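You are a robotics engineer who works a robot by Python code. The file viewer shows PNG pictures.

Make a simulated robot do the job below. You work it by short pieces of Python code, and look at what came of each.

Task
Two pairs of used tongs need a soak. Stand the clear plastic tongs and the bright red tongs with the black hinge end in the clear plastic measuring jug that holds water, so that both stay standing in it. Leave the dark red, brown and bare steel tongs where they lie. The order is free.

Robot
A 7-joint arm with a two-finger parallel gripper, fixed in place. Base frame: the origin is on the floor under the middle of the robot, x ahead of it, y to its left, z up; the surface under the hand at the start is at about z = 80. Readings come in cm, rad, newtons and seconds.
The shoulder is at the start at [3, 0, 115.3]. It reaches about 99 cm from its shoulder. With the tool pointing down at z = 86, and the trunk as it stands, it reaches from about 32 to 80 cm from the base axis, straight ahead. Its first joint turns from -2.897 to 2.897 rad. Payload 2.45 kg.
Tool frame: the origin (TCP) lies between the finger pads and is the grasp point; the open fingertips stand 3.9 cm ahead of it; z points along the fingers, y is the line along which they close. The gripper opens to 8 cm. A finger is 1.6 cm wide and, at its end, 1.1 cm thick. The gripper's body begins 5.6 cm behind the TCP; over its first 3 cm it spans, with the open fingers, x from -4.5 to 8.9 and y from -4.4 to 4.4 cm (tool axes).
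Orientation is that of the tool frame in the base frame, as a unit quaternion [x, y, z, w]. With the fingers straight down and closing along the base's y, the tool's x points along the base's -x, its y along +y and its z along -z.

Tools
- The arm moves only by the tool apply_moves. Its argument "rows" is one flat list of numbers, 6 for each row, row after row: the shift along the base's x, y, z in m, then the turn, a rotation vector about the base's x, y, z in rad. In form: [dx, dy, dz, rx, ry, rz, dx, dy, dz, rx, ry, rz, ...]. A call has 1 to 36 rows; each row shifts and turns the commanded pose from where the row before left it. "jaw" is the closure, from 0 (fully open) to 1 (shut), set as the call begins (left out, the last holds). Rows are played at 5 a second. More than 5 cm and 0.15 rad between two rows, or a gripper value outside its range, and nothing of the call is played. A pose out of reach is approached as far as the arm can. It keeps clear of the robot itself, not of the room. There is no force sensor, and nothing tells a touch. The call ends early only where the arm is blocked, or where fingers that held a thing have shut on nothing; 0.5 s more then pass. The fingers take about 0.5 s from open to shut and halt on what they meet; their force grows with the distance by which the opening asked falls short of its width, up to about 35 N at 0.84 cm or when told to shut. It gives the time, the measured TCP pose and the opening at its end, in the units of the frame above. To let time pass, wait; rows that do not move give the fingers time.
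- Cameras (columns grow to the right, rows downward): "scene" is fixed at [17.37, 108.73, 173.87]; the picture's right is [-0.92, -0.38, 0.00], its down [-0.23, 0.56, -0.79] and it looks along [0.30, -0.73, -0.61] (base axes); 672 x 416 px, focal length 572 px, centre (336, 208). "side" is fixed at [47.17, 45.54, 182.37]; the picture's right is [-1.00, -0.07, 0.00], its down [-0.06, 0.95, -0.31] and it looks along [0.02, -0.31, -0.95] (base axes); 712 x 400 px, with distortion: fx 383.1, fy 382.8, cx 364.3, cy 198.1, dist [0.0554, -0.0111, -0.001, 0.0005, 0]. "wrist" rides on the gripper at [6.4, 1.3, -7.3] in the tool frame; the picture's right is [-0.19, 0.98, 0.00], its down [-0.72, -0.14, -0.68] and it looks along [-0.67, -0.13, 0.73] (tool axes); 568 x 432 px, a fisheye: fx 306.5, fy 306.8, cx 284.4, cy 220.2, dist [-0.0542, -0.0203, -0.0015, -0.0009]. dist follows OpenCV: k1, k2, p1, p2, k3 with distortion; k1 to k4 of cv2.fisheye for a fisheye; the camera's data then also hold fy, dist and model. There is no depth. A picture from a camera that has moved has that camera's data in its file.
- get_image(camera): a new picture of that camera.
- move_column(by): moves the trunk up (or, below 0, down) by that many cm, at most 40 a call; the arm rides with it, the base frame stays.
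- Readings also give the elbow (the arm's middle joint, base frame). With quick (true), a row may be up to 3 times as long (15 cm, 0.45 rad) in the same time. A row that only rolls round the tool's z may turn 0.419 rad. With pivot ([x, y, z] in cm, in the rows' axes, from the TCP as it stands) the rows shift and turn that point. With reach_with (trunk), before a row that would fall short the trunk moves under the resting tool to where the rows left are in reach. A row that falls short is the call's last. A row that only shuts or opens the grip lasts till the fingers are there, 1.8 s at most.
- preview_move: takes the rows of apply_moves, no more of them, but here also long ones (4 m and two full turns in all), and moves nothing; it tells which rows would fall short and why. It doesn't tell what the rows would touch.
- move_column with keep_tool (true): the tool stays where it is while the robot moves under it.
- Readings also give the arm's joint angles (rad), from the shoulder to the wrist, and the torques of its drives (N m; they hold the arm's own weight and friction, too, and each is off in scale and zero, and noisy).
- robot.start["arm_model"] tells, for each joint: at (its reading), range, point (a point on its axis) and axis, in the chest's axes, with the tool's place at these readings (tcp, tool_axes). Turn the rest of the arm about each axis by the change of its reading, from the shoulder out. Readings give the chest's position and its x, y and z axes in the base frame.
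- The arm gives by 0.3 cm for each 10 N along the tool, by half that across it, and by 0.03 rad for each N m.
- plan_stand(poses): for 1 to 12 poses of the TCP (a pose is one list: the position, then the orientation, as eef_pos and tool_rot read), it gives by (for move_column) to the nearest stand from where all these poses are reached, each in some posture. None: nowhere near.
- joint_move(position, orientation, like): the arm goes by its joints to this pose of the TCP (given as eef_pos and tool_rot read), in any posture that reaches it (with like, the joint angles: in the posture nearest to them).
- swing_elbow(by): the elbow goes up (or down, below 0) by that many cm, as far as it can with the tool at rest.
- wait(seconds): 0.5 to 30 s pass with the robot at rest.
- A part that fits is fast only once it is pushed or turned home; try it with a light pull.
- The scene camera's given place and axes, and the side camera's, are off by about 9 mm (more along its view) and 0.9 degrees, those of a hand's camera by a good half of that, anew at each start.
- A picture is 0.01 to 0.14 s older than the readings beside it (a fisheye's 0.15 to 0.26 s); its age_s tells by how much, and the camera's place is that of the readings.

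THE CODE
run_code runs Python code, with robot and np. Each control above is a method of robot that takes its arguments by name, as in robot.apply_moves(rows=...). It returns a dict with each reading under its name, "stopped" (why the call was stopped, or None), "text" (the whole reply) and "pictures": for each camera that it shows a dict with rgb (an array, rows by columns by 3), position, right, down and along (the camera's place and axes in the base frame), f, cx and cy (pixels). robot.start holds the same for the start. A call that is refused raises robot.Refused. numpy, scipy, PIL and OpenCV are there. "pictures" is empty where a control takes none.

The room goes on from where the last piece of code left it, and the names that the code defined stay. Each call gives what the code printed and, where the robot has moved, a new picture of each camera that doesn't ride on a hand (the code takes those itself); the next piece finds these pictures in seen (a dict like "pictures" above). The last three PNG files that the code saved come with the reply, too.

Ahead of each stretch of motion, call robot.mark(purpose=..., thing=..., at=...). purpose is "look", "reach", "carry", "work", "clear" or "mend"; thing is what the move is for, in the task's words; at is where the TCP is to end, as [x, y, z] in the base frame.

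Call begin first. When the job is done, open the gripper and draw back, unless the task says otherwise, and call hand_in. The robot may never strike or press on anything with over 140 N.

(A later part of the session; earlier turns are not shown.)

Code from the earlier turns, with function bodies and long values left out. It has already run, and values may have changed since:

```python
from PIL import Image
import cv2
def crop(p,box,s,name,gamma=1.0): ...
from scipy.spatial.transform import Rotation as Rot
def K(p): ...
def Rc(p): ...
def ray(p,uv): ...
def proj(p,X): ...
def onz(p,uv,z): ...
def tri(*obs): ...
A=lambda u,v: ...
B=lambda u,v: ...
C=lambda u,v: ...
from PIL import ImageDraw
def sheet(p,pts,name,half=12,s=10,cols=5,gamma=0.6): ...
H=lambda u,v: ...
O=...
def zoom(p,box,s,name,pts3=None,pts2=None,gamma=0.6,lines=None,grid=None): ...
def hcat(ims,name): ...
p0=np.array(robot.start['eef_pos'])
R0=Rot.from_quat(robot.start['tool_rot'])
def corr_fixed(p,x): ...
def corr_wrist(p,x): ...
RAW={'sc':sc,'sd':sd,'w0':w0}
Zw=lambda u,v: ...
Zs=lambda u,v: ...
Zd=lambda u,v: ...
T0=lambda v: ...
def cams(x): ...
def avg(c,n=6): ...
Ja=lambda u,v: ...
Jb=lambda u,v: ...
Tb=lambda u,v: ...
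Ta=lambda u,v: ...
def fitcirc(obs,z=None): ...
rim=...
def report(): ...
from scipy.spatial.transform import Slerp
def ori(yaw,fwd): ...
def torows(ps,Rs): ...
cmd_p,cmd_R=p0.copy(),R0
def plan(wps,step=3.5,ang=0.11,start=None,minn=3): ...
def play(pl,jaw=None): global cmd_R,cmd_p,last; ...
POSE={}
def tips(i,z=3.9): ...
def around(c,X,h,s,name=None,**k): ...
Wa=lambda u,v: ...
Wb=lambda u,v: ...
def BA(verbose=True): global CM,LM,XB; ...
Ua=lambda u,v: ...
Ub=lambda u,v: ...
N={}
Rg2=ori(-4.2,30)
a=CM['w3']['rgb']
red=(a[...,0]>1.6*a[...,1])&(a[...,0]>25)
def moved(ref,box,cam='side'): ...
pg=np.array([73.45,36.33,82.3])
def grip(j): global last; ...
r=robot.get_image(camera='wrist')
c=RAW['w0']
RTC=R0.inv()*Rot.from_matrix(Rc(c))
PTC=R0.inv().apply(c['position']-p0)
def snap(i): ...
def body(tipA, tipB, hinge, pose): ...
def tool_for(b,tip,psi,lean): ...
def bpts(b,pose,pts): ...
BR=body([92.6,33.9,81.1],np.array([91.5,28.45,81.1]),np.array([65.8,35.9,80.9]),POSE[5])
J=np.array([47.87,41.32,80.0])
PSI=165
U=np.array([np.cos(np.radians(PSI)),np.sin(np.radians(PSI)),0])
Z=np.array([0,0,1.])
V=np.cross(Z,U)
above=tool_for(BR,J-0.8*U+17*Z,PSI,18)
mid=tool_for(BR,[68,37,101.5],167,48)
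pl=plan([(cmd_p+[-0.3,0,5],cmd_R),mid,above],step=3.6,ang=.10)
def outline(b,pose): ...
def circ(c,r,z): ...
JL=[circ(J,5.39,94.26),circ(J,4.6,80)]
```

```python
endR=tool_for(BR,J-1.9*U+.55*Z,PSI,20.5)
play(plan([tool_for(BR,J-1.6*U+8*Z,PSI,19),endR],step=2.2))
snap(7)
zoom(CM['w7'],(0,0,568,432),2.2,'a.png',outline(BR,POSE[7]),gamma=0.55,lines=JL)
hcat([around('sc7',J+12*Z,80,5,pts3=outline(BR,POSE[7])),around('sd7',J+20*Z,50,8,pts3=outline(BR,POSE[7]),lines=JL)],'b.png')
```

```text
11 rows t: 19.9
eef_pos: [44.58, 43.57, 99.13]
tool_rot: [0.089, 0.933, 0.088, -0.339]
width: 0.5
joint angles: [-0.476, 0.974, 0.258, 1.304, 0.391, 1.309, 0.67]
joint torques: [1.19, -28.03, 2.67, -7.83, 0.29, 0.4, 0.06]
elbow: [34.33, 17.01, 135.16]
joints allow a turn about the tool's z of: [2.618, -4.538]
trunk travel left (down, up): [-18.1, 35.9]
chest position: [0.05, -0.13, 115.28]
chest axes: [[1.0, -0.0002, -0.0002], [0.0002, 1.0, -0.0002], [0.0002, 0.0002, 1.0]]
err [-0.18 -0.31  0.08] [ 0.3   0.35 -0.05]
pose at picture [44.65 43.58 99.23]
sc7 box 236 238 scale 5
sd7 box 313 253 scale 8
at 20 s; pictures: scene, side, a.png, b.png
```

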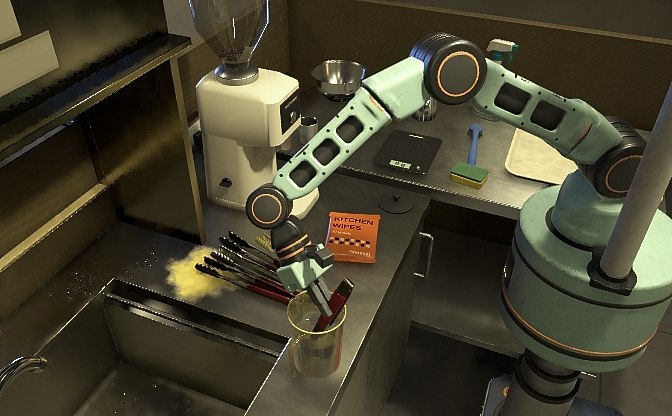

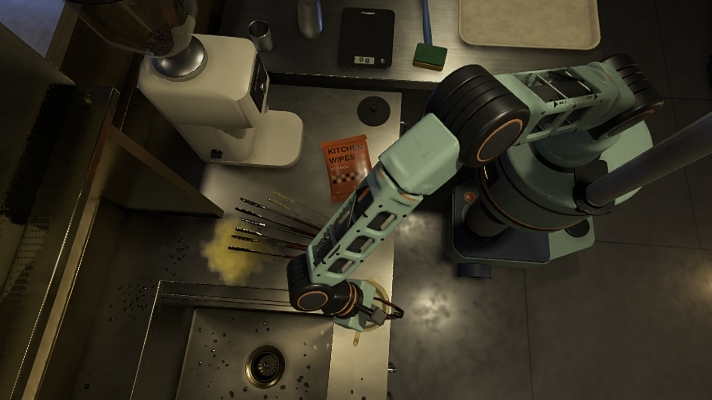

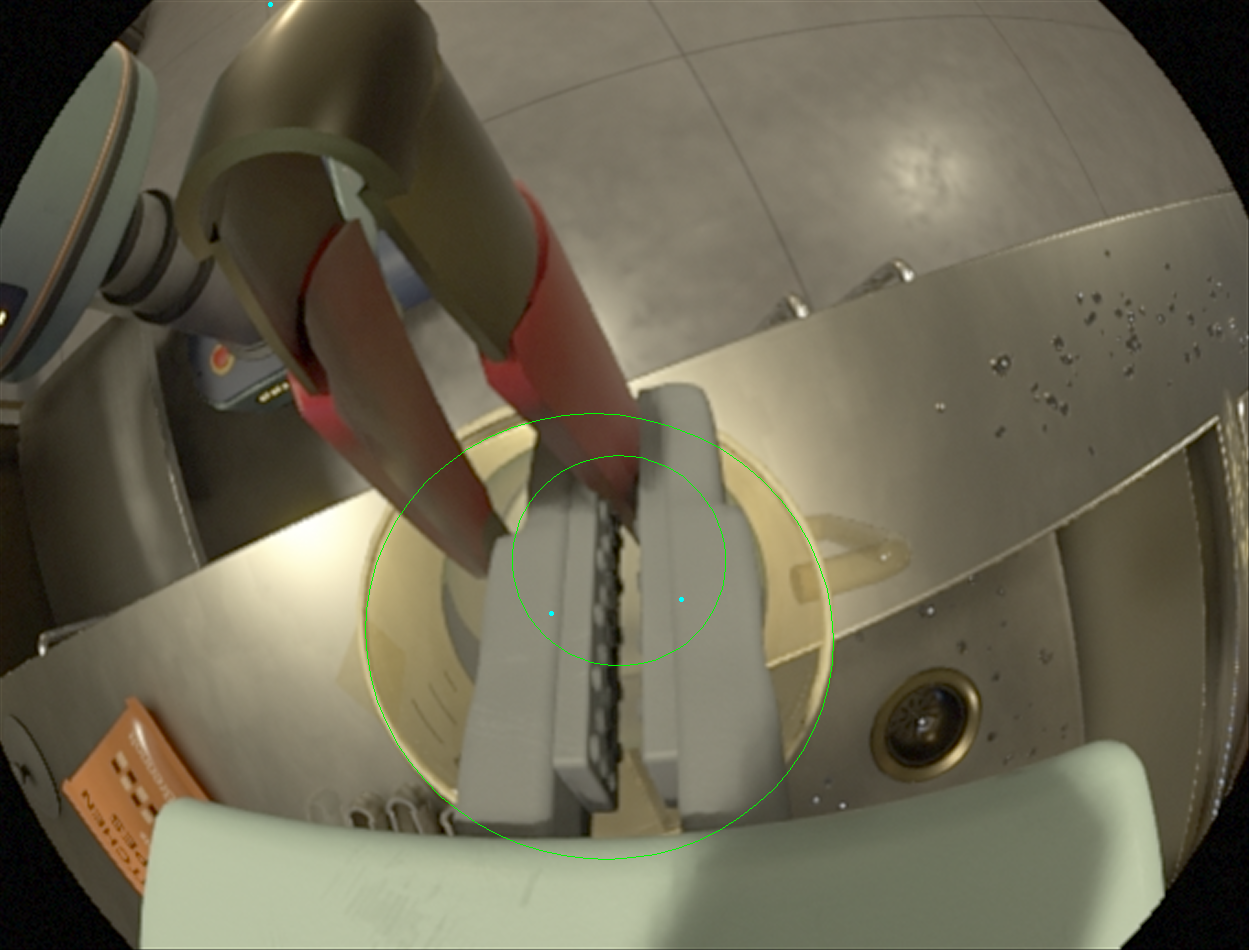

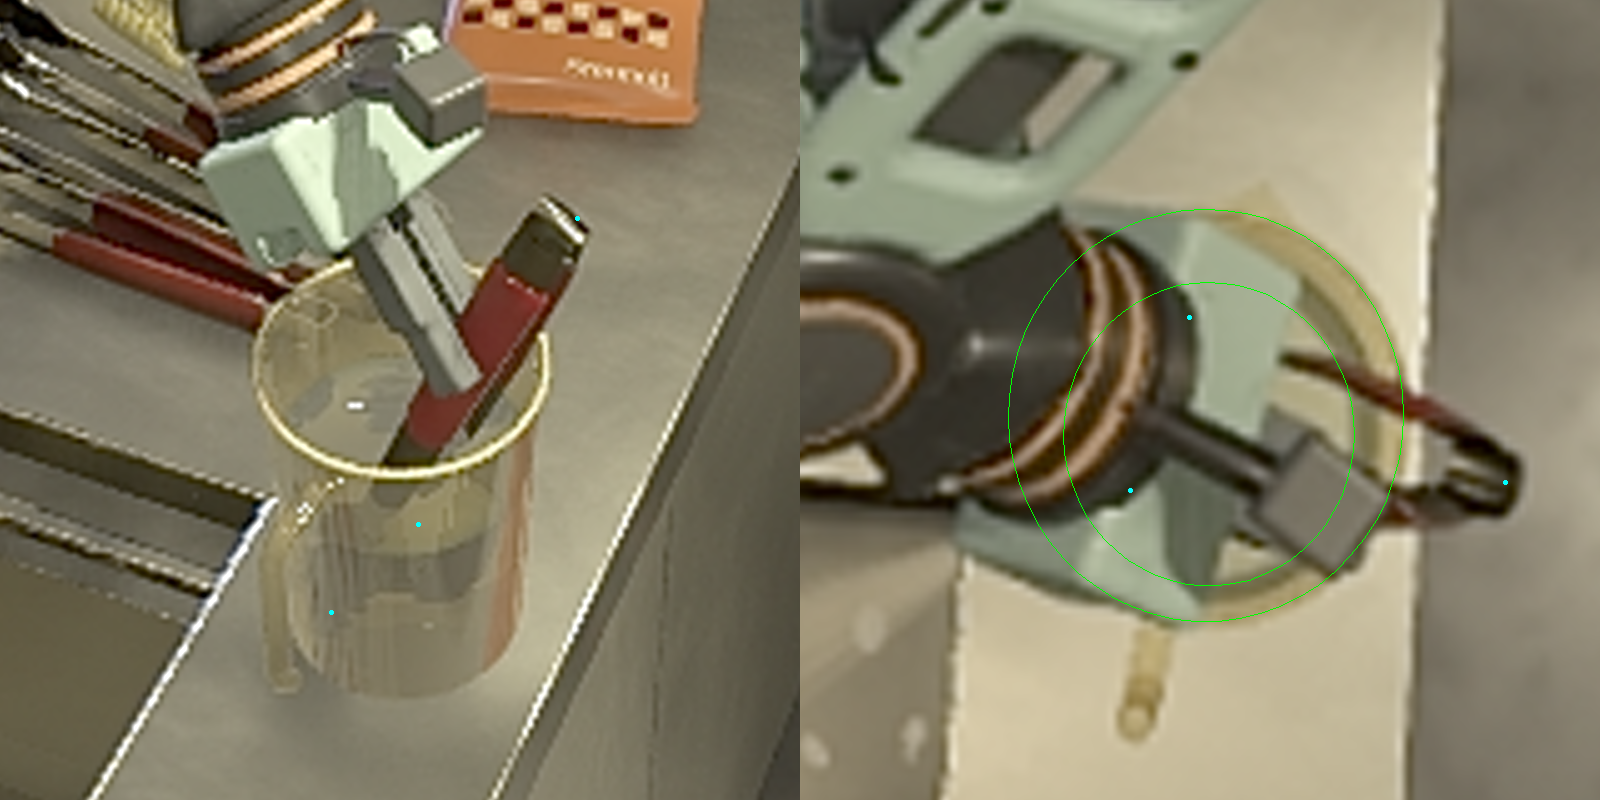

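```python
oc=np.array([onz(CM['sd'],Tb(*b),81.5) for b in [(900,205),(1000,258),(1100,312),(1200,372),(1280,422)]]);print(oc)
play(([cmd_p,cmd_p-.3*Z],[cmd_R,cmd_R]))
back=cmd_p+cmd_R.apply([0,0,-6.5])
robot.mark(purpose='clear',thing='bright red tongs with the black hinge end',at=back.tolist())
grip(1-1.5/8)
play(plan([(back,cmd_R)],step=2.2))
snap(8)
zoom(CM['w8'],(0,0,568,432),2.2,'a.png',gamma=0.55,lines=JL)
hcat([around('sc8',J+12*Z,80,5),around('sd8',J+20*Z,50,8,lines=JL)],'b.png')
```

```text
[[65.79 16.07 81.5 ]
 [62.91 17.38 81.5 ]
 [60.06 18.69 81.5 ]
 [57.21 20.17 81.5 ]
 [54.94 21.39 81.5 ]]
1 rows t: 20.5
eef_pos: [44.71, 43.73, 98.91]
tool_rot: [0.089, 0.933, 0.087, -0.339]
width: 0.5
joint angles: [-0.476, 0.977, 0.258, 1.304, 0.391, 1.306, 0.67]
joint torques: [0.22, -27.67, 2.25, -8.45, 0.34, 0.31, 0.08]
elbow: [34.48, 17.44, 134.82]
joints allow a turn about the tool's z of: [2.618, -4.538]
trunk travel left (down, up): [-18.1, 35.9]
chest position: [0.07, -0.12, 115.28]
chest axes: [[1.0, -0.0002, -0.0003], [0.0002, 1.0, -0.0003], [0.0003, 0.0003, 1.0]]
err [-0.05 -0.15  0.16] [ 0.2   0.36 -0.01]
t: 21.3
eef_pos: [44.64, 43.72, 98.94]
tool_rot: [0.089, 0.934, 0.086, -0.335]
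width: 1.49
joint angles: [-0.478, 0.976, 0.257, 1.307, 0.387, 1.3, 0.67]
joint torques: [-0.49, -28.09, 2.68, -7.28, 0.55, 0.58, 0.17]
elbow: [34.48, 17.44, 134.82]
joints allow a turn about the tool's z of: [2.618, -4.538]
trunk travel left (down, up): [-18.1, 35.9]
chest position: [0.06, -0.13, 115.28]
chest axes: [[1.0, -0.0002, -0.0002], [0.0002, 1.0, -0.0002], [0.0002, 0.0002, 1.0]]
6 rows t: 22.8
eef_pos: [48.68, 42.45, 103.57]
tool_rot: [0.089, 0.934, 0.087, -0.334]
width: 1.49
joint angles: [-0.45, 0.969, 0.244, 1.166, 0.372, 1.452, 0.698]
joint torques: [-0.35, -27.92, 2.73, -8.39, 0.63, 0.67, 0.14]
elbow: [34.46, 16.24, 134.98]
joints allow a turn about the tool's z of: [2.618, -4.363]
trunk travel left (down, up): [-18.1, 35.9]
chest position: [0.07, -0.13, 115.28]
chest axes: [[1.0, -0.0002, -0.0004], [0.0002, 1.0, -0.0002], [0.0004, 0.0002, 1.0]]
err [-0.06 -0.   -0.11] [ 0.14 -0.22 -0.05]
pose at picture [ 48.66  42.41 103.72]
sc8 box 236 238 scale 5
sd8 box 313 253 scale 8
at 23 s; pictures: scene, side, a.png, b.png
```

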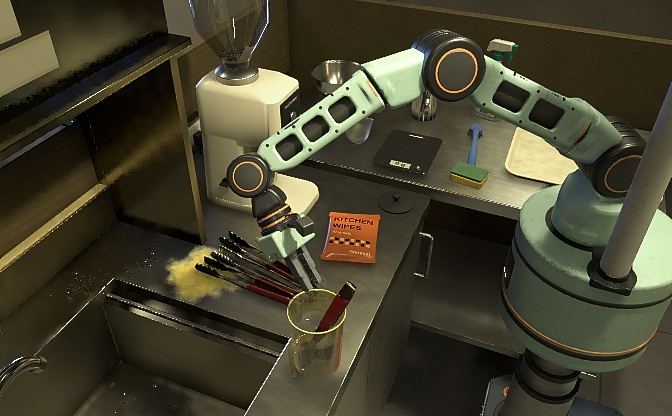

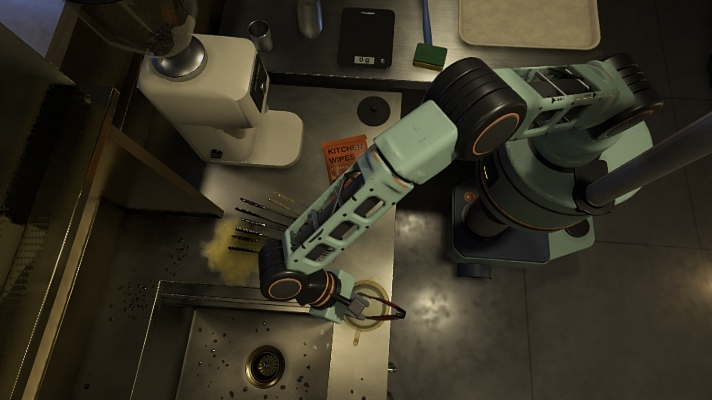

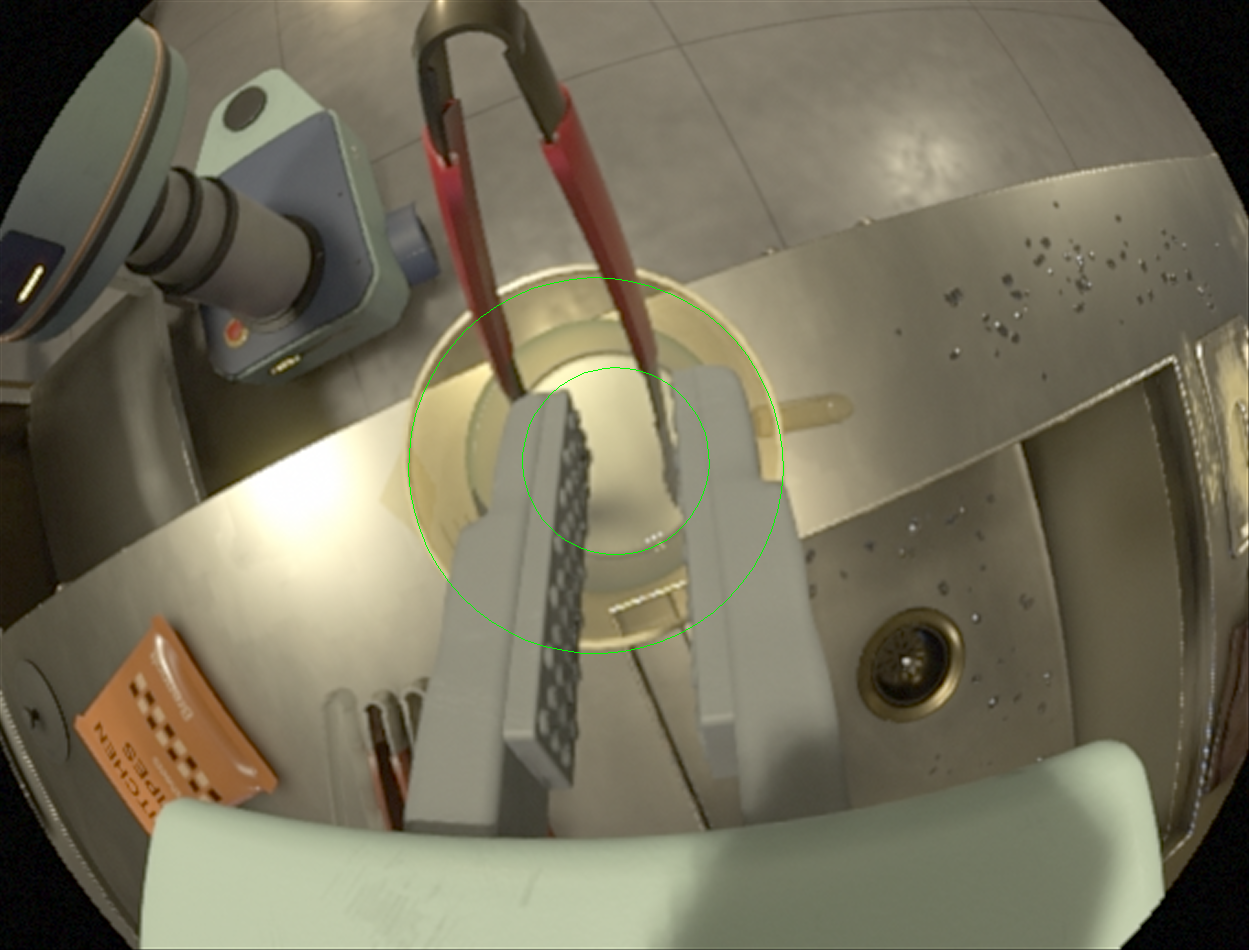

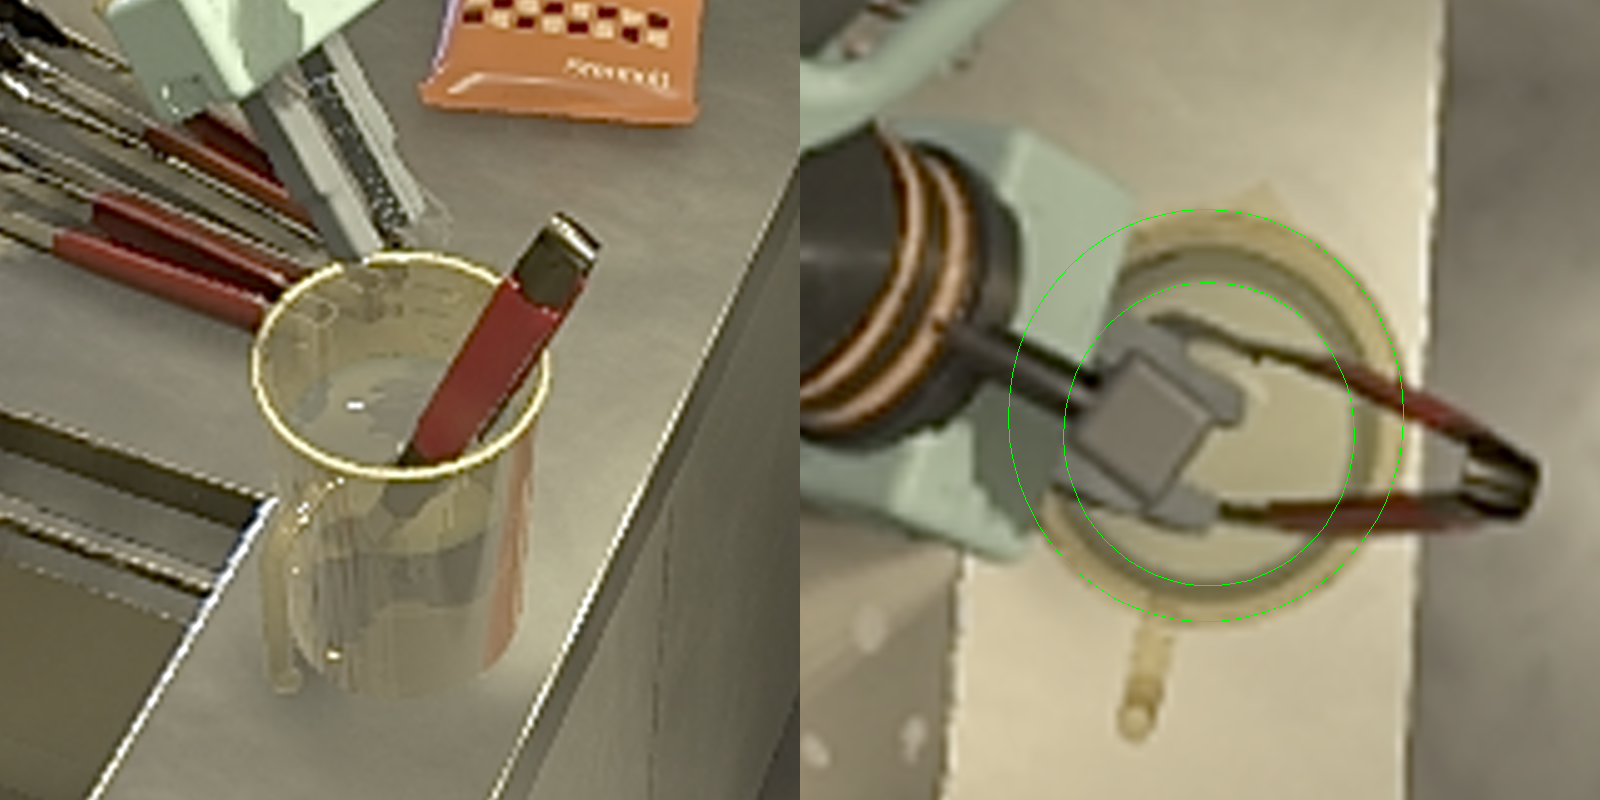

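```python
S=lambda u,v,s=2.2:(u/s,v/s)
O['w6']=dict(w3=S(259,654),w4=S(358,786),w2=S(160,743),drain=S(872,691))
O['w7']=dict(w3=S(136,696),w2=S(62,788),drain=S(924,723))
O['w8']=dict(w3=S(161,616),w4=S(278,785),w2=S(74,722),drain=S(908,663),sk1=S(610,609))
O['sc'].update(Ls=Ua(473,522),Rs=Ua(567,433),Le=Ua(769,628));O['sd'].update(Ls=Ub(537,680),Rs=Ub(585,537),Le=Ub(876,725))
O['w3']=dict(Ls=S(699,392,2.4),Rs=S(520,416,2.4),Le=S(574,46,2.4),Re=S(433,77,2.4),dr1=S(117,292,2.4),sw=S(197,745,2.4))
O['w4']=dict(Ls=S(720,600,2.4),Le=S(572,363,2.4),Re=S(366,402,2.4),dr1=S(62,543,2.4),sw=S(203,830,2.4))
BA();report()
Qc=lambda u,v:(313+(u-800)/8,253+v/8)
rim2=rim+[('w8',S(*a)) for a in [(408,460),(782,450),(580,267),(610,647),(447,340),(735,325),(445,578)]]+[('w7',S(*a)) for a in [(362,610),(829,640),(500,416),(770,477),(410,765),(800,745)]]
print(fitcirc(rim2))
oc=np.array([onz(CM['sd'],Tb(*b),81.5) for b in [(900,205),(1000,258),(1100,312),(1200,372),(1280,422)]]);print(oc)
Rc_=ori(-25.5,30);gpc=np.array([59.0,19.25,80.4]);pgc=gpc-Rc_.apply([0,0,1.95]);prec=pgc+4.7*Z;print(pgc)
Rm=Slerp([0,1],Rot.concatenate([cmd_R,Rc_]))(0.5)
pl=plan([(np.array([56.0,27.5,100.5]),Rm),(prec,Rc_)],step=3.6,ang=.11)
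HAND=[([0,0,1],2.3),([0,0,-3],2.6),([0,0,-8.5],5),([0,0,-14],4.6),([0,0,-20.4],5.8),([7.3,1.4,-8],2.4)]
def clearance(pl,obs):
    return np.array([min(np.linalg.norm(obs-(p+R.apply(c)),axis=1).min()-r for c,r in HAND) for p,R in zip(*pl)])
OBS=np.r_[circ(J,5.6,94.3),circ(J,5.2,88),circ(J,4.9,83),[J-2*U+t*(np.sin(.41)*U+np.cos(.41)*Z)+s*V-U for t in range(15,28) for s in(-1.8,1.8)]]
print(clearance(pl,OBS));print(robot.preview_move(rows=torows(*pl))['text'])
```

```text
sc {'w1': (0.7, 0.2), 'w2': (-0.1, 0.3), 'w3': (-0.1, 0.0), 'w4': (-0.2, -0.2), 'knob': (-0.0, 0.0), 'cc': (0.2, -0.6), 'sk1': (0.4, 0.3), 'sk2': (-0.0, 0.1), 'btn': (-0.2, 0.0), 'gk': (0.0, 0.1), 'rs1': (0.3, 0.2), 'rs2': (-0.1, -0.0), 'rs3': (-0.0, 0.0), 'br1': (-0.3, -0.4), 'br2': (0.9, -0.4), 'dr1': (-0.1, -0.7), 'sw': (0.2, 0.1), 'ct1': (-0.3, -0.1), 'ct2': (-0.2, 0.2), 'rtL': (0.0, -1.2), 'Ls': (-0.1, 0.1), 'Rs': (0.6, -0.3), 'Le': (-1.8, 1.4)}
sd {'w2': (0.0, -0.2), 'w3': (0.3, -0.1), 'w4': (0.3, -1.1), 'knob': (0.2, -0.1), 'cc': (-0.6, 0.7), 'sk1': (-0.0, 0.2), 'sk2': (0.4, 0.4), 'btn': (-0.0, -0.0), 'rs1': (-0.3, -0.3), 'rs2': (0.1, -0.0), 'rs3': (-0.0, 0.3), 'br1': (0.0, 0.2), 'br2': (0.1, -0.2), 'dr1': (0.3, -0.2), 'sw': (-0.5, 0.1), 'ct1': (0.0, 0.1), 'ct2': (0.3, -0.3), 'rtL': (-0.1, -0.0), 'drain': (0.3, 0.7), 'Ls': (-0.3, -0.5), 'Rs': (-0.3, 0.1), 'Le': (-2.0, -0.9)}
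w0 {'w1': (0.1, 0.4), 'w2': (-0.0, -0.9), 'w4': (0.1, -0.7), 'knob': (0.0, 0.1), 'cc': (-0.1, -0.2), 'sk1': (0.2, 0.1), 'sk2': (-0.7, 0.9), 'btn': (-0.1, -0.1), 'gk': (-0.0, 0.0)}
w1 {'rs1': (0.3, 0.1), 'rs3': (-0.3, 0.1), 'br1': (-0.4, -0.4), 'br2': (2.1, -0.1), 'dr1': (-0.8, -0.9), 'sw': (-1.3, 0.2), 'ct1': (-0.5, -0.2), 'ct2': (0.2, 0.3), 'rtL': (0.6, -1.1), 'drain': (0.1, -2.3)}
w6 {'w3': (0.1, 0.9), 'w4': (0.9, 1.8), 'w2': (-0.6, 2.1), 'drain': (-0.4, 1.4)}
w7 {'w3': (-0.4, 0.6), 'w2': (-0.2, 0.4), 'drain': (-0.5, 0.9)}
w8 {'w3': (0.6, -1.0), 'w4': (1.5, -0.0), 'w2': (0.4, 1.3), 'drain': (0.6, 1.0), 'sk1': (-0.5, 2.0)}
w3 {'Ls': (-1.3, -4.6), 'Rs': (0.3, -0.2), 'Le': (-3.6, -1.8), 'Re': (-6.0, -0.3), 'dr1': (0.6, -4.2), 'sw': (-0.4, -1.2)}
w4 {'Ls': (1.2, 1.1), 'Le': (0.5, 0.4), 'Re': (1.0, 0.0), 'dr1': (0.4, 3.3), 'sw': (0.8, 0.8)}
w0 [ 0.27 -0.95];w0 [ 0.42 -0.29];w0 [-0.47 -0.49];w0 [-0.44 -4.18];w0 [ 1.47 -0.66];w0 [ 1.17 -0.13];w0 [-0.93  2.06];w0 [-0.99 -0.01];sc [-0.55  0.21];sc [0.13 0.1 ];sc [-0.36  0.12];sc [-0.01  0.31];sd [0.17 0.89];sd [0.5  0.97];w1 [ 2.21 -1.14];w1 [0.85 1.12];w1 [-3.33  0.33];w1 [ 1.09 -0.65];w1 [ 1.   -0.48];w1 [-4.02  1.52];w1 [-3.9   0.65];sc [-0.4   0.33];sc [0.52 0.07];
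[ 0.12 -0.71 -0.79] [-0.68  0.4  -0.27] [0.41 0.38 0.53]
[-0.14 -0.55 -0.93] [ 0.39 -0.21  0.41] [0.36 0.42 0.26]
[-0.23 -0.42  0.28] [-0.17 -0.28 -0.17] [0.03 0.04 0.06]
extra [ 0.71 -1.9   1.82 79.64 -0.   -0.  ] [0.02 0.05 0.03 0.18 3.   3.  ]
{'Le': array([69.61, 36.16, 81.54]), 'Ls': array([78.82, 35.68, 81.92]), 'Re': array([69.23, 34.2 , 81.6 ]), 'Rs': array([78.03, 31.76, 82.26]), 'br1': array([68.32, 20.05, 82.19]), 'br2': array([69.19, 22.22, 82.05]), 'btn': array([ 47.63, -31.36,  82.37]), 'cc': array([ 41.12, -22.55,  79.62]), 'ct1': array([74.79, 12.93, 82.55]), 'ct2': array([75.73, 15.02, 82.51]), 'dr1': array([69.36, 27.29, 82.01]), 'drain': array([76.14, 59.34, 54.83]), 'gk': array([ 73.3 ,  -3.09, 107.09]), 'knob': array([ 49.21, -15.23,  82.54]), 'rs1': array([71.43, 35.09, 82.02]), 'rs2': array([61.52, 33.75, 82.59]), 'rs3': array([71.48, 31.13, 82.16]), 'rtL': array([84.82, 36.4 , 81.81]), 'sk1': array([55.02, 38.17, 79.63]), 'sk2': array([100.94,  38.15,  79.67]), 'sw': array([89.34,  5.64, 89.06]), 'w1': array([63.88, -3.68, 80.83]), 'w2': array([51.1 , -7.11, 81.16]), 'w3': array([46.13, 10.79, 80.77]), 'w4': array([58.84, 14.54, 80.8 ])}
rim (array([47.78, 41.29,  5.41, 94.17]), np.float64(0.061292781806983346)) bot (array([47.81, 41.14,  4.61, 80.  ]), np.float64(0.04673840902215608)) water (array([47.78, 41.29,  4.8 , 88.96]), np.float64(0.06232254138923231))
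red tip L [84.95 36.36 81.37] [0.02 0.02]
red tip R [85.21 30.72 81.27] [0.04 0.04]
sl L start [71.34 35.21 82.23] [0.06 0.06]
sl L end [61.56 33.69 82.66] [0.02 0.02]
sl R start [71.5  31.06 82.1 ] [0.01 0.01]
sl R end [61.74 31.67 82.02] [0. 0.]
clear tip out [74.8  12.85 82.44] [0.03 0.03]
clear tip in [75.66 15.14 82.71] [0.06 0.06]
clear head end out [68.84 14.95 81.61] [0.08 0.08]
clear hinge [54.02 22.41 82.01] [0.14 0.14]
(array([47.71, 41.35,  5.44, 94.31]), np.float64(0.08413963609649619))
[[65.77 16.01 81.5 ]
 [62.89 17.31 81.5 ]
 [60.03 18.62 81.5 ]
 [57.17 20.09 81.5 ]
 [54.9  21.31 81.5 ]]
[58.12 19.67 82.09]
[ 4.01  4.87  6.23  5.74  5.93  6.94  8.28  9.61 10.87  9.81  8.22  7.41  7.71  8.38  8.61]
every row is in reach
at 23 s; pictures: scene, side
```

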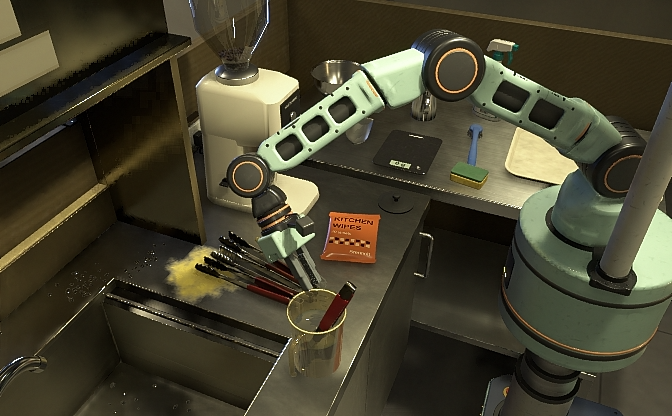

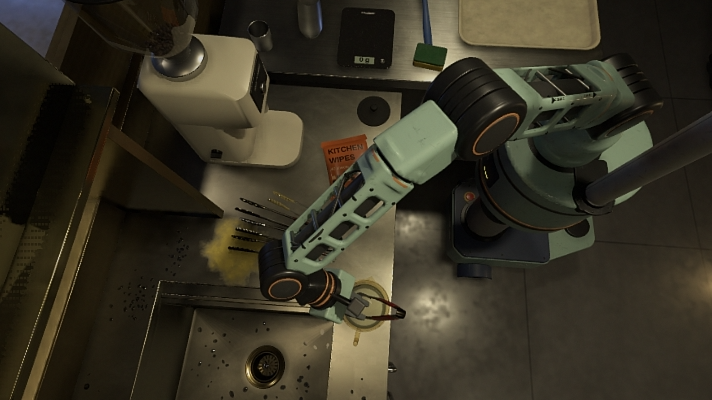

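```python
J=np.array([47.7,41.33,80.0]);JL=[circ(J,5.42,94.26),circ(J,4.6,80)]
pgc=np.array([58.2,19.55,82.1]);prec=pgc+4.2*Z
robot.mark(purpose='reach',thing='clear plastic tongs',at=pgc.tolist())
play(plan([(np.array([56.0,27.5,100.5]),Rm),(prec,Rc_)],step=3.6,ang=.11))
import time;time.sleep(.5)
snap(9)
zoom(CM['w9'],(0,0,568,432),2.4,'a.png',np.r_[tips(9,1.95),oc,[LM['br1'],LM['br2'],LM['ct1'],LM['ct2'],LM['w4']]],gamma=0.7)
hcat([around('sc9',pgc+[3,0,0],70,6),around('sd9',J+10*Z,45,9,lines=JL)],'b.png')
```

```text
14 rows t: 26.2
eef_pos: [58.16, 19.36, 86.15]
tool_rot: [0.212, 0.943, -0.056, 0.252]
width: 1.49
joint angles: [-0.899, 1.0, -0.543, 1.864, -0.066, 0.087, 1.15]
joint torques: [0.32, -23.71, -5.38, -4.05, 0.0, -0.28, 0.14]
elbow: [27.02, 26.52, 134.25]
joints allow a turn about the tool's z of: [3.142, -5.236]
trunk travel left (down, up): [-18.1, 35.9]
chest position: [0.07, -0.13, 115.28]
chest axes: [[1.0, 0.0, -0.0003], [0.0, 1.0, -0.0002], [0.0003, 0.0002, 1.0]]
err [-0.04 -0.19 -0.15] [0.1  0.05 0.18]
pose at picture [57.95 19.35 86.42]
sc9 box 231 195 scale 6
sd9 box 319 260 scale 9
at 26 s; pictures: scene, side, a.png, b.png
```

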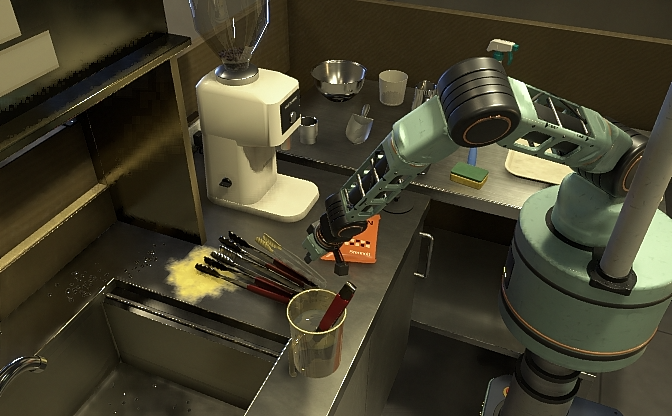

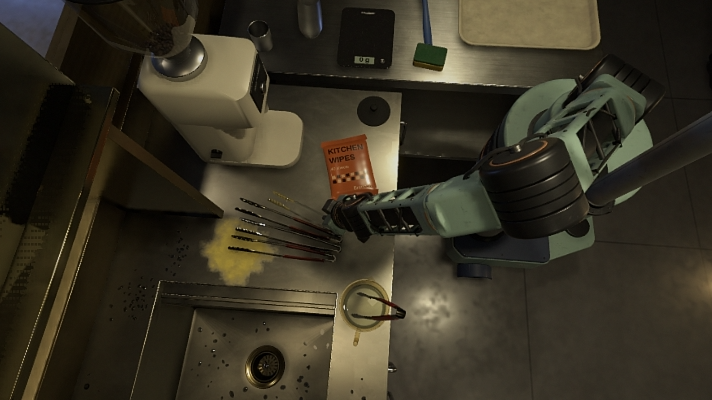

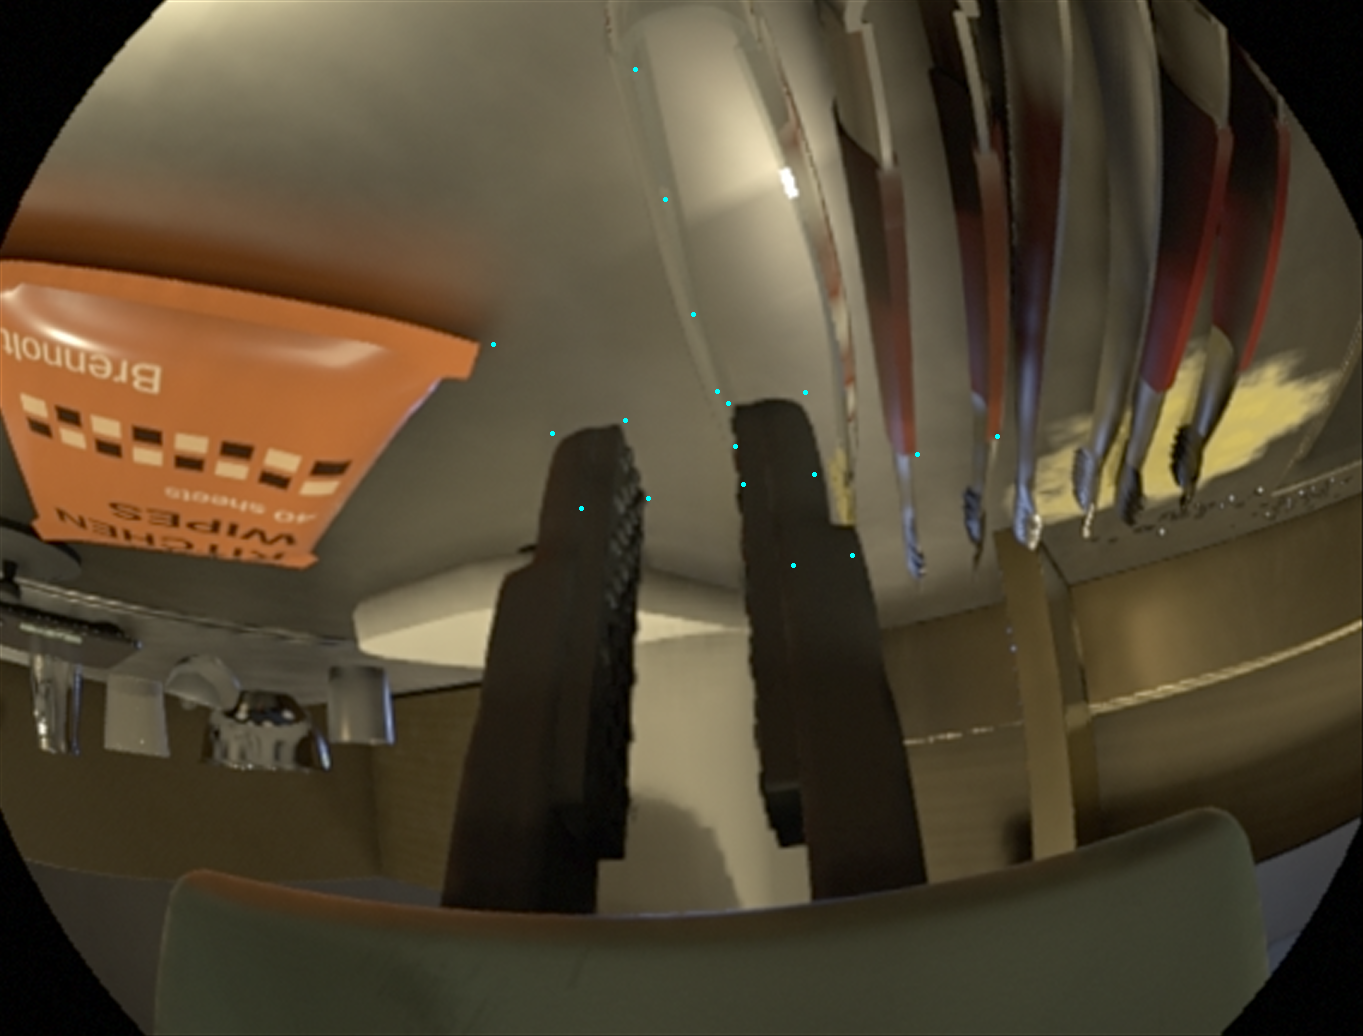

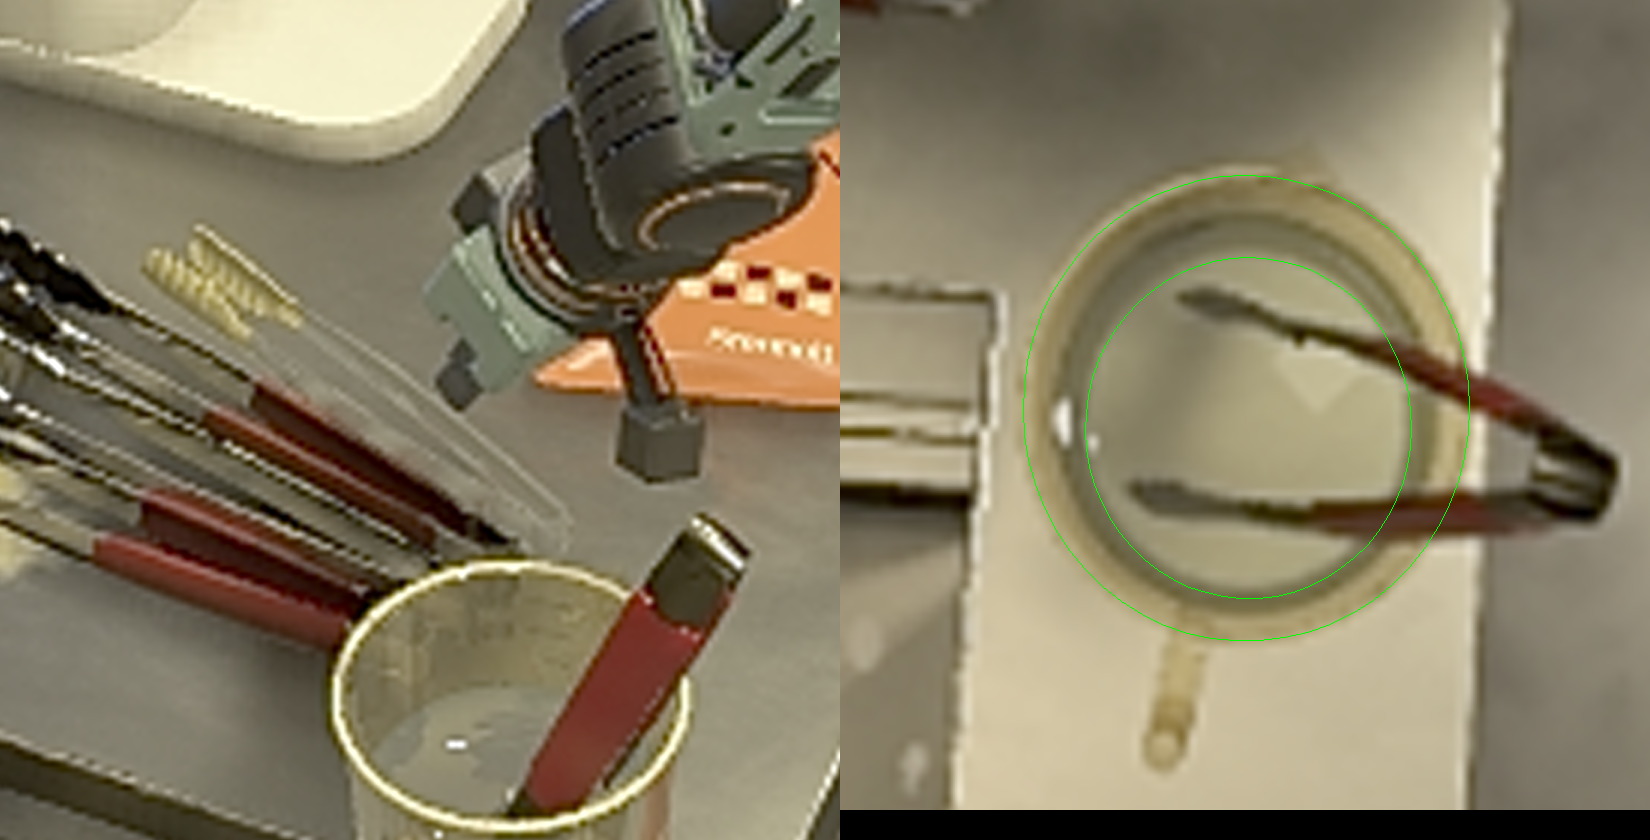

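```python
def level(i):
    p,R,w=POSE[i];y=R.apply([0,1,0]);y[2]=0;y/=np.linalg.norm(y);return p,np.cross(y,Z),y
def topview(i,z,name=None,s=70,xr=(-6,7),yr=(-3,5),gamma=1):
    p,x,y=level(i);xs=np.arange(xr[0],xr[1],1/s);ys=np.arange(yr[0],yr[1],1/s)
    G=np.array([p[0],p[1],z])+xs[:,None,None]*x+ys[None,:,None]*y
    uv=proj(CM[f'w{i}'],G.reshape(-1,3)).reshape(len(xs),len(ys),2).astype(np.float32)
    a=cv2.remap(CM[f'w{i}']['rgb'].astype(np.float32),uv[...,0],uv[...,1],cv2.INTER_CUBIC)
    b=cv2.GaussianBlur(a,(0,0),30);a=np.clip(b*1.1+4*(a-b),0,255).astype(np.uint8)
    im=Image.fromarray(a);d=ImageDraw.Draw(im)
    w=POSE[i][2]/2
    for y0,y1 in[(-w-1.1,-w),(w,w+1.1)]: d.rectangle([(y0-yr[0])*s,(-.7-xr[0])*s,(y1-yr[0])*s,(1.65-xr[0])*s],outline=(0,255,255))
    for xx in range(xr[0],xr[1]): d.ellipse([-yr[0]*s-2,(xx-xr[0])*s-2,-yr[0]*s+2,(xx-xr[0])*s+2],fill=(255,0,0))
    if name: im.save(name)
    return im
hcat([topview(9,81.6),topview(9,80.0)],'a.png')
```

```text
at 26 s; pictures: a.png
```

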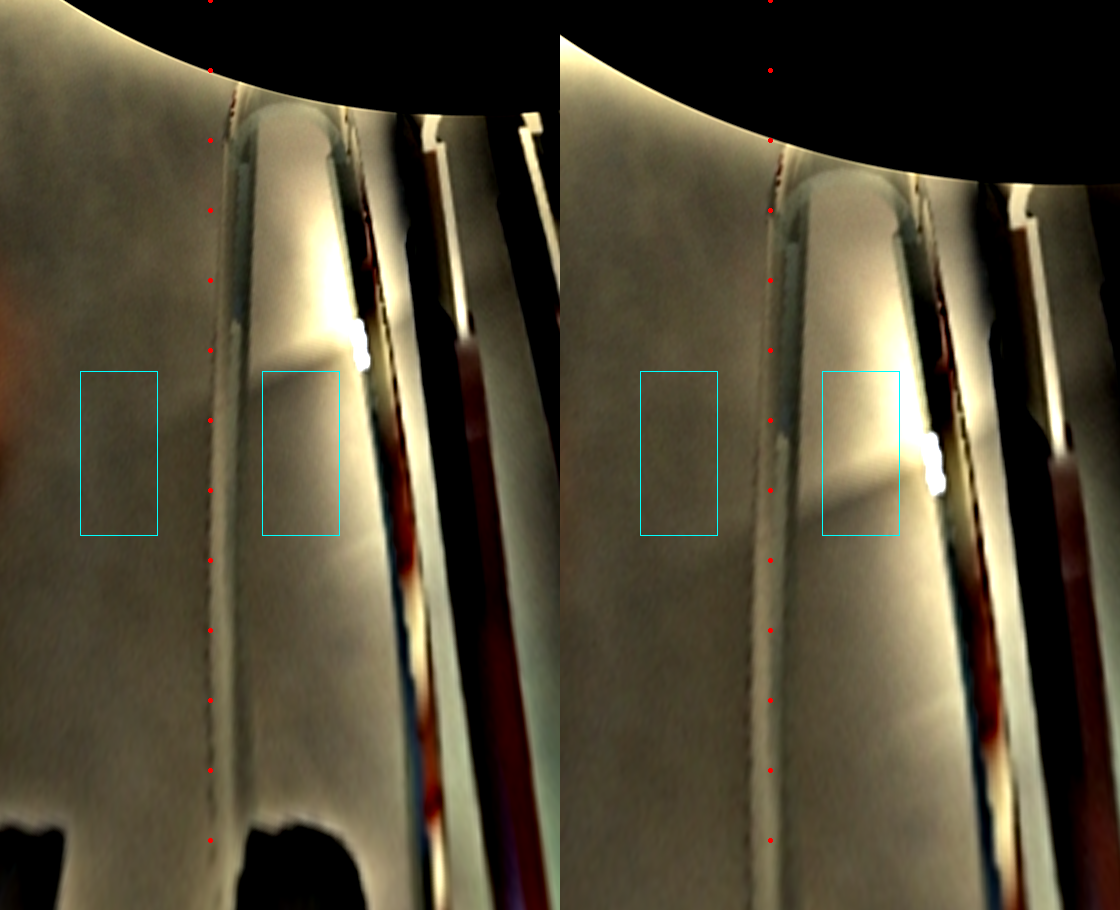

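```python
p,x,y=level(9)
pgc=np.array([58.2,19.55,82.0])+0.4*x-0.03*y;Rc2=ori(-26.5,30)
robot.mark(purpose='reach',thing='clear plastic tongs',at=pgc.tolist())
play(plan([(pgc+1.6*Z,Rc2)],step=1.3))
snap(10)
print('corr',moved(RAW['sd9'],(262,186,300,210)))
zoom(CM['w10'],(0,0,568,432),2.4,'a.png',np.r_[tips(10,1.95),oc],gamma=0.6)
hcat([topview(10,81.6),topview(10,80.0)],'b.png')
```

```text
5 rows t: 27.6
eef_pos: [58.6, 19.26, 83.65]
tool_rot: [0.219, 0.941, -0.058, 0.251]
width: 1.49
joint angles: [-0.887, 1.059, -0.536, 1.831, -0.044, 0.07, 1.166]
joint torques: [-0.39, -24.37, -5.7, -3.92, 0.06, -0.43, 0.09]
elbow: [27.81, 27.4, 132.4]
joints allow a turn about the tool's z of: [3.142, -5.411]
trunk travel left (down, up): [-18.1, 35.9]
chest position: [0.07, -0.13, 115.28]
chest axes: [[1.0, 0.0001, -0.0003], [-0.0001, 1.0, -0.0002], [0.0003, 0.0002, 1.0]]
err [ 0.05 -0.09  0.05] [0.1  0.11 0.31]
pose at picture [58.32 19.27 83.73]
corr 0.9966602987182148
at 28 s; pictures: scene, side, a.png, b.png
```

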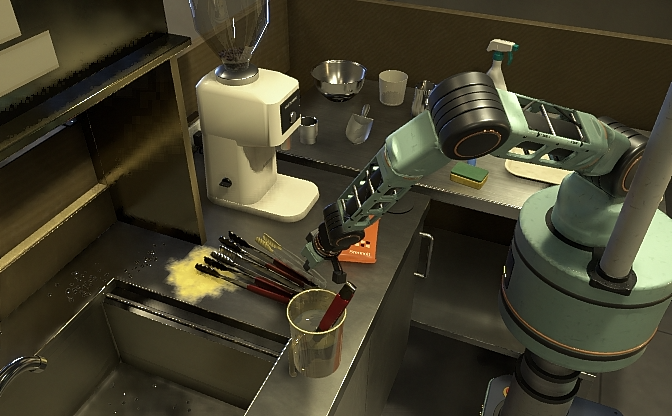

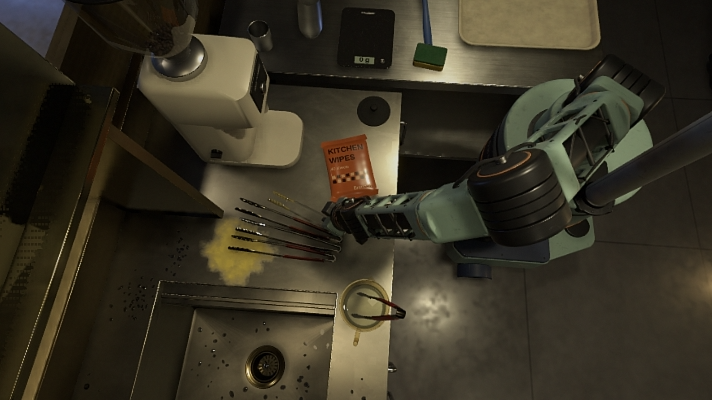

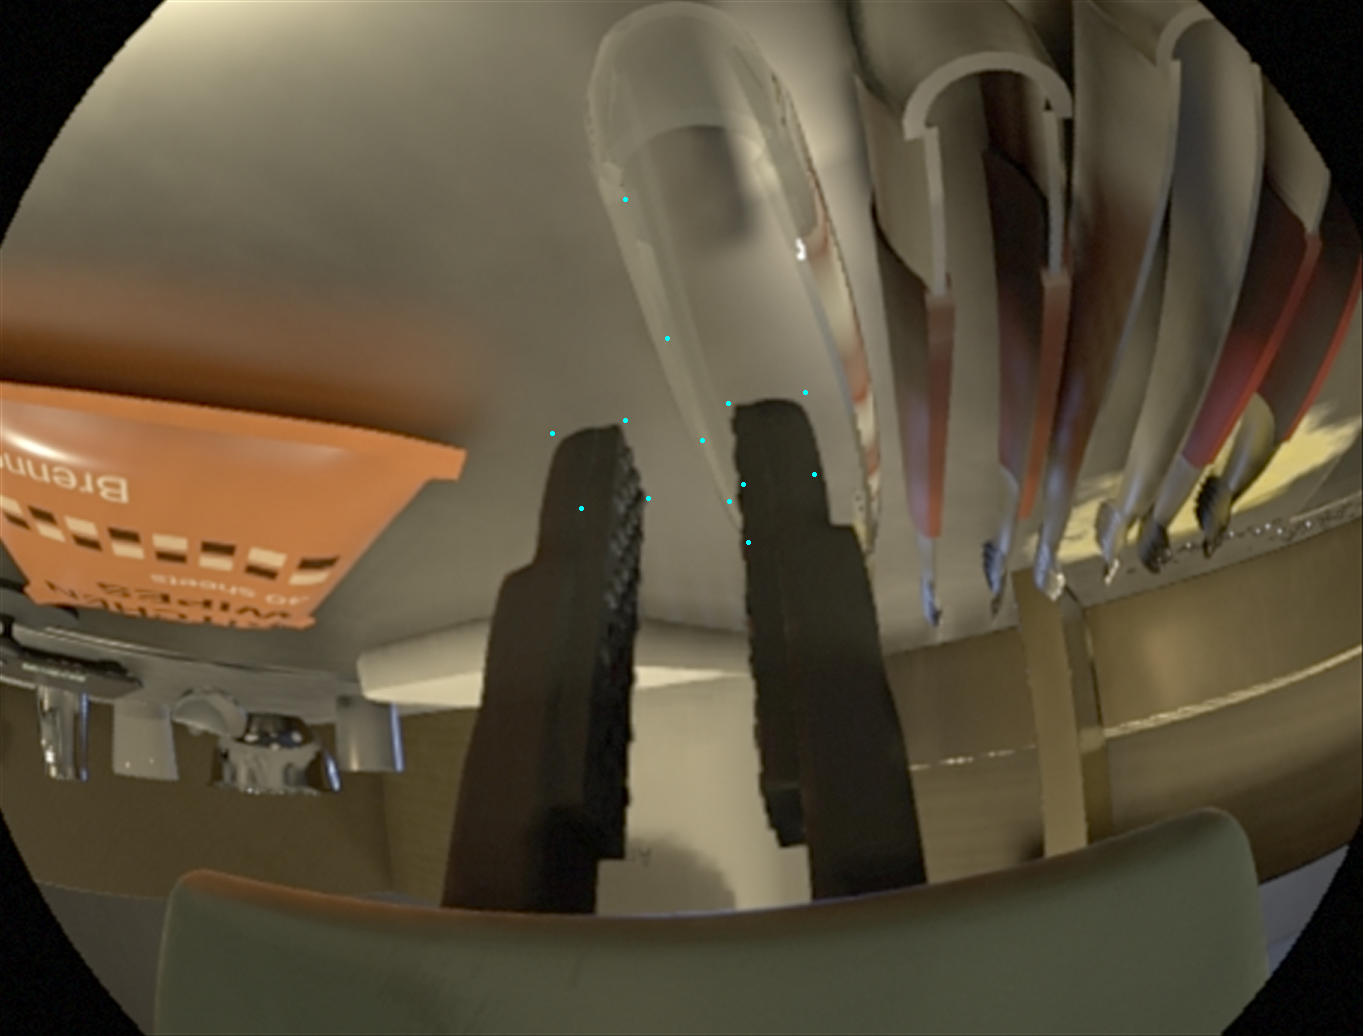

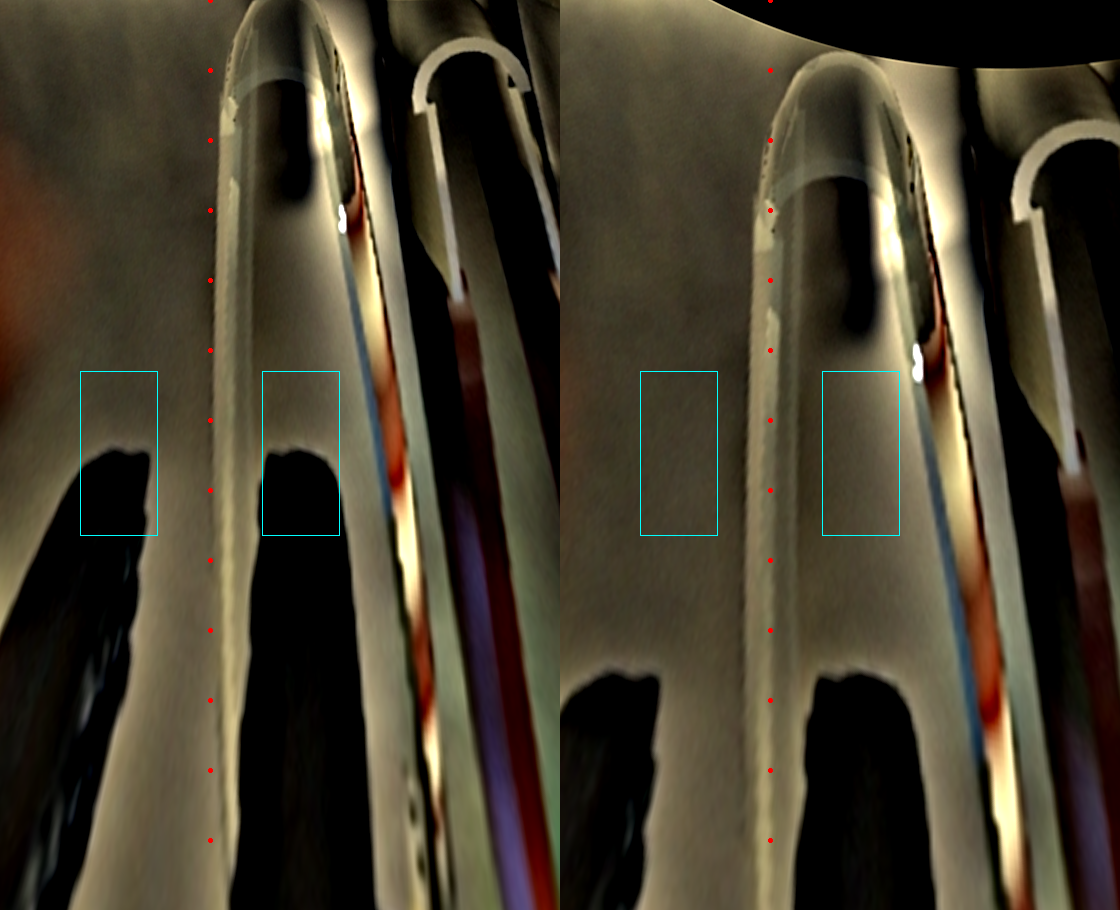

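```python
play(plan([(pgc+0.15*y,Rc2)],step=1.1))
c=moved(RAW['sd9'],(262,186,300,210));print(c)
if c>0.97 and abs(last['eef_pos'][2]-cmd_p[2])<0.35: grip(1.0)
snap(11)
zoom(CM['w11'],(0,0,568,432),2.2,'a.png',gamma=0.6)
hcat([zoom(CM['sd11'],(255,180,335,240),10,None),zoom(CM['sc11'],(245,225,335,290),9,None)],'b.png')
```

```text
4 rows t: 28.7
eef_pos: [58.55, 19.44, 82.03]
tool_rot: [0.219, 0.941, -0.058, 0.251]
width: 1.49
joint angles: [-0.887, 1.098, -0.531, 1.81, -0.033, 0.056, 1.173]
joint torques: [-1.35, -23.18, -4.76, -3.9, 0.16, -0.14, 0.2]
elbow: [28.02, 27.74, 130.75]
joints allow a turn about the tool's z of: [3.142, -5.411]
trunk travel left (down, up): [-18.1, 35.9]
chest position: [0.06, -0.14, 115.28]
chest axes: [[1.0, 0.0001, -0.0002], [-0.0001, 1.0, -0.0001], [0.0002, 0.0001, 1.0]]
err [-0.06 -0.05  0.03] [0.1  0.11 0.31]
0.9967436638312499
t: 29.5
eef_pos: [58.55, 19.42, 81.95]
tool_rot: [0.219, 0.941, -0.058, 0.251]
width: 0.49
joint angles: [-0.887, 1.1, -0.531, 1.81, -0.031, 0.056, 1.173]
joint torques: [0.07, -25.19, -5.97, -4.36, -0.07, -0.23, 0.07]
elbow: [28.87, 27.88, 130.55]
joints allow a turn about the tool's z of: [3.142, -5.411]
trunk travel left (down, up): [-18.1, 35.9]
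chest position: [0.07, -0.13, 115.28]
chest axes: [[1.0, 0.0001, -0.0003], [-0.0001, 1.0, -0.0002], [0.0003, 0.0002, 1.0]]
pose at picture [58.56 19.42 82.13]
at 30 s; pictures: scene, side, a.png, b.png
```

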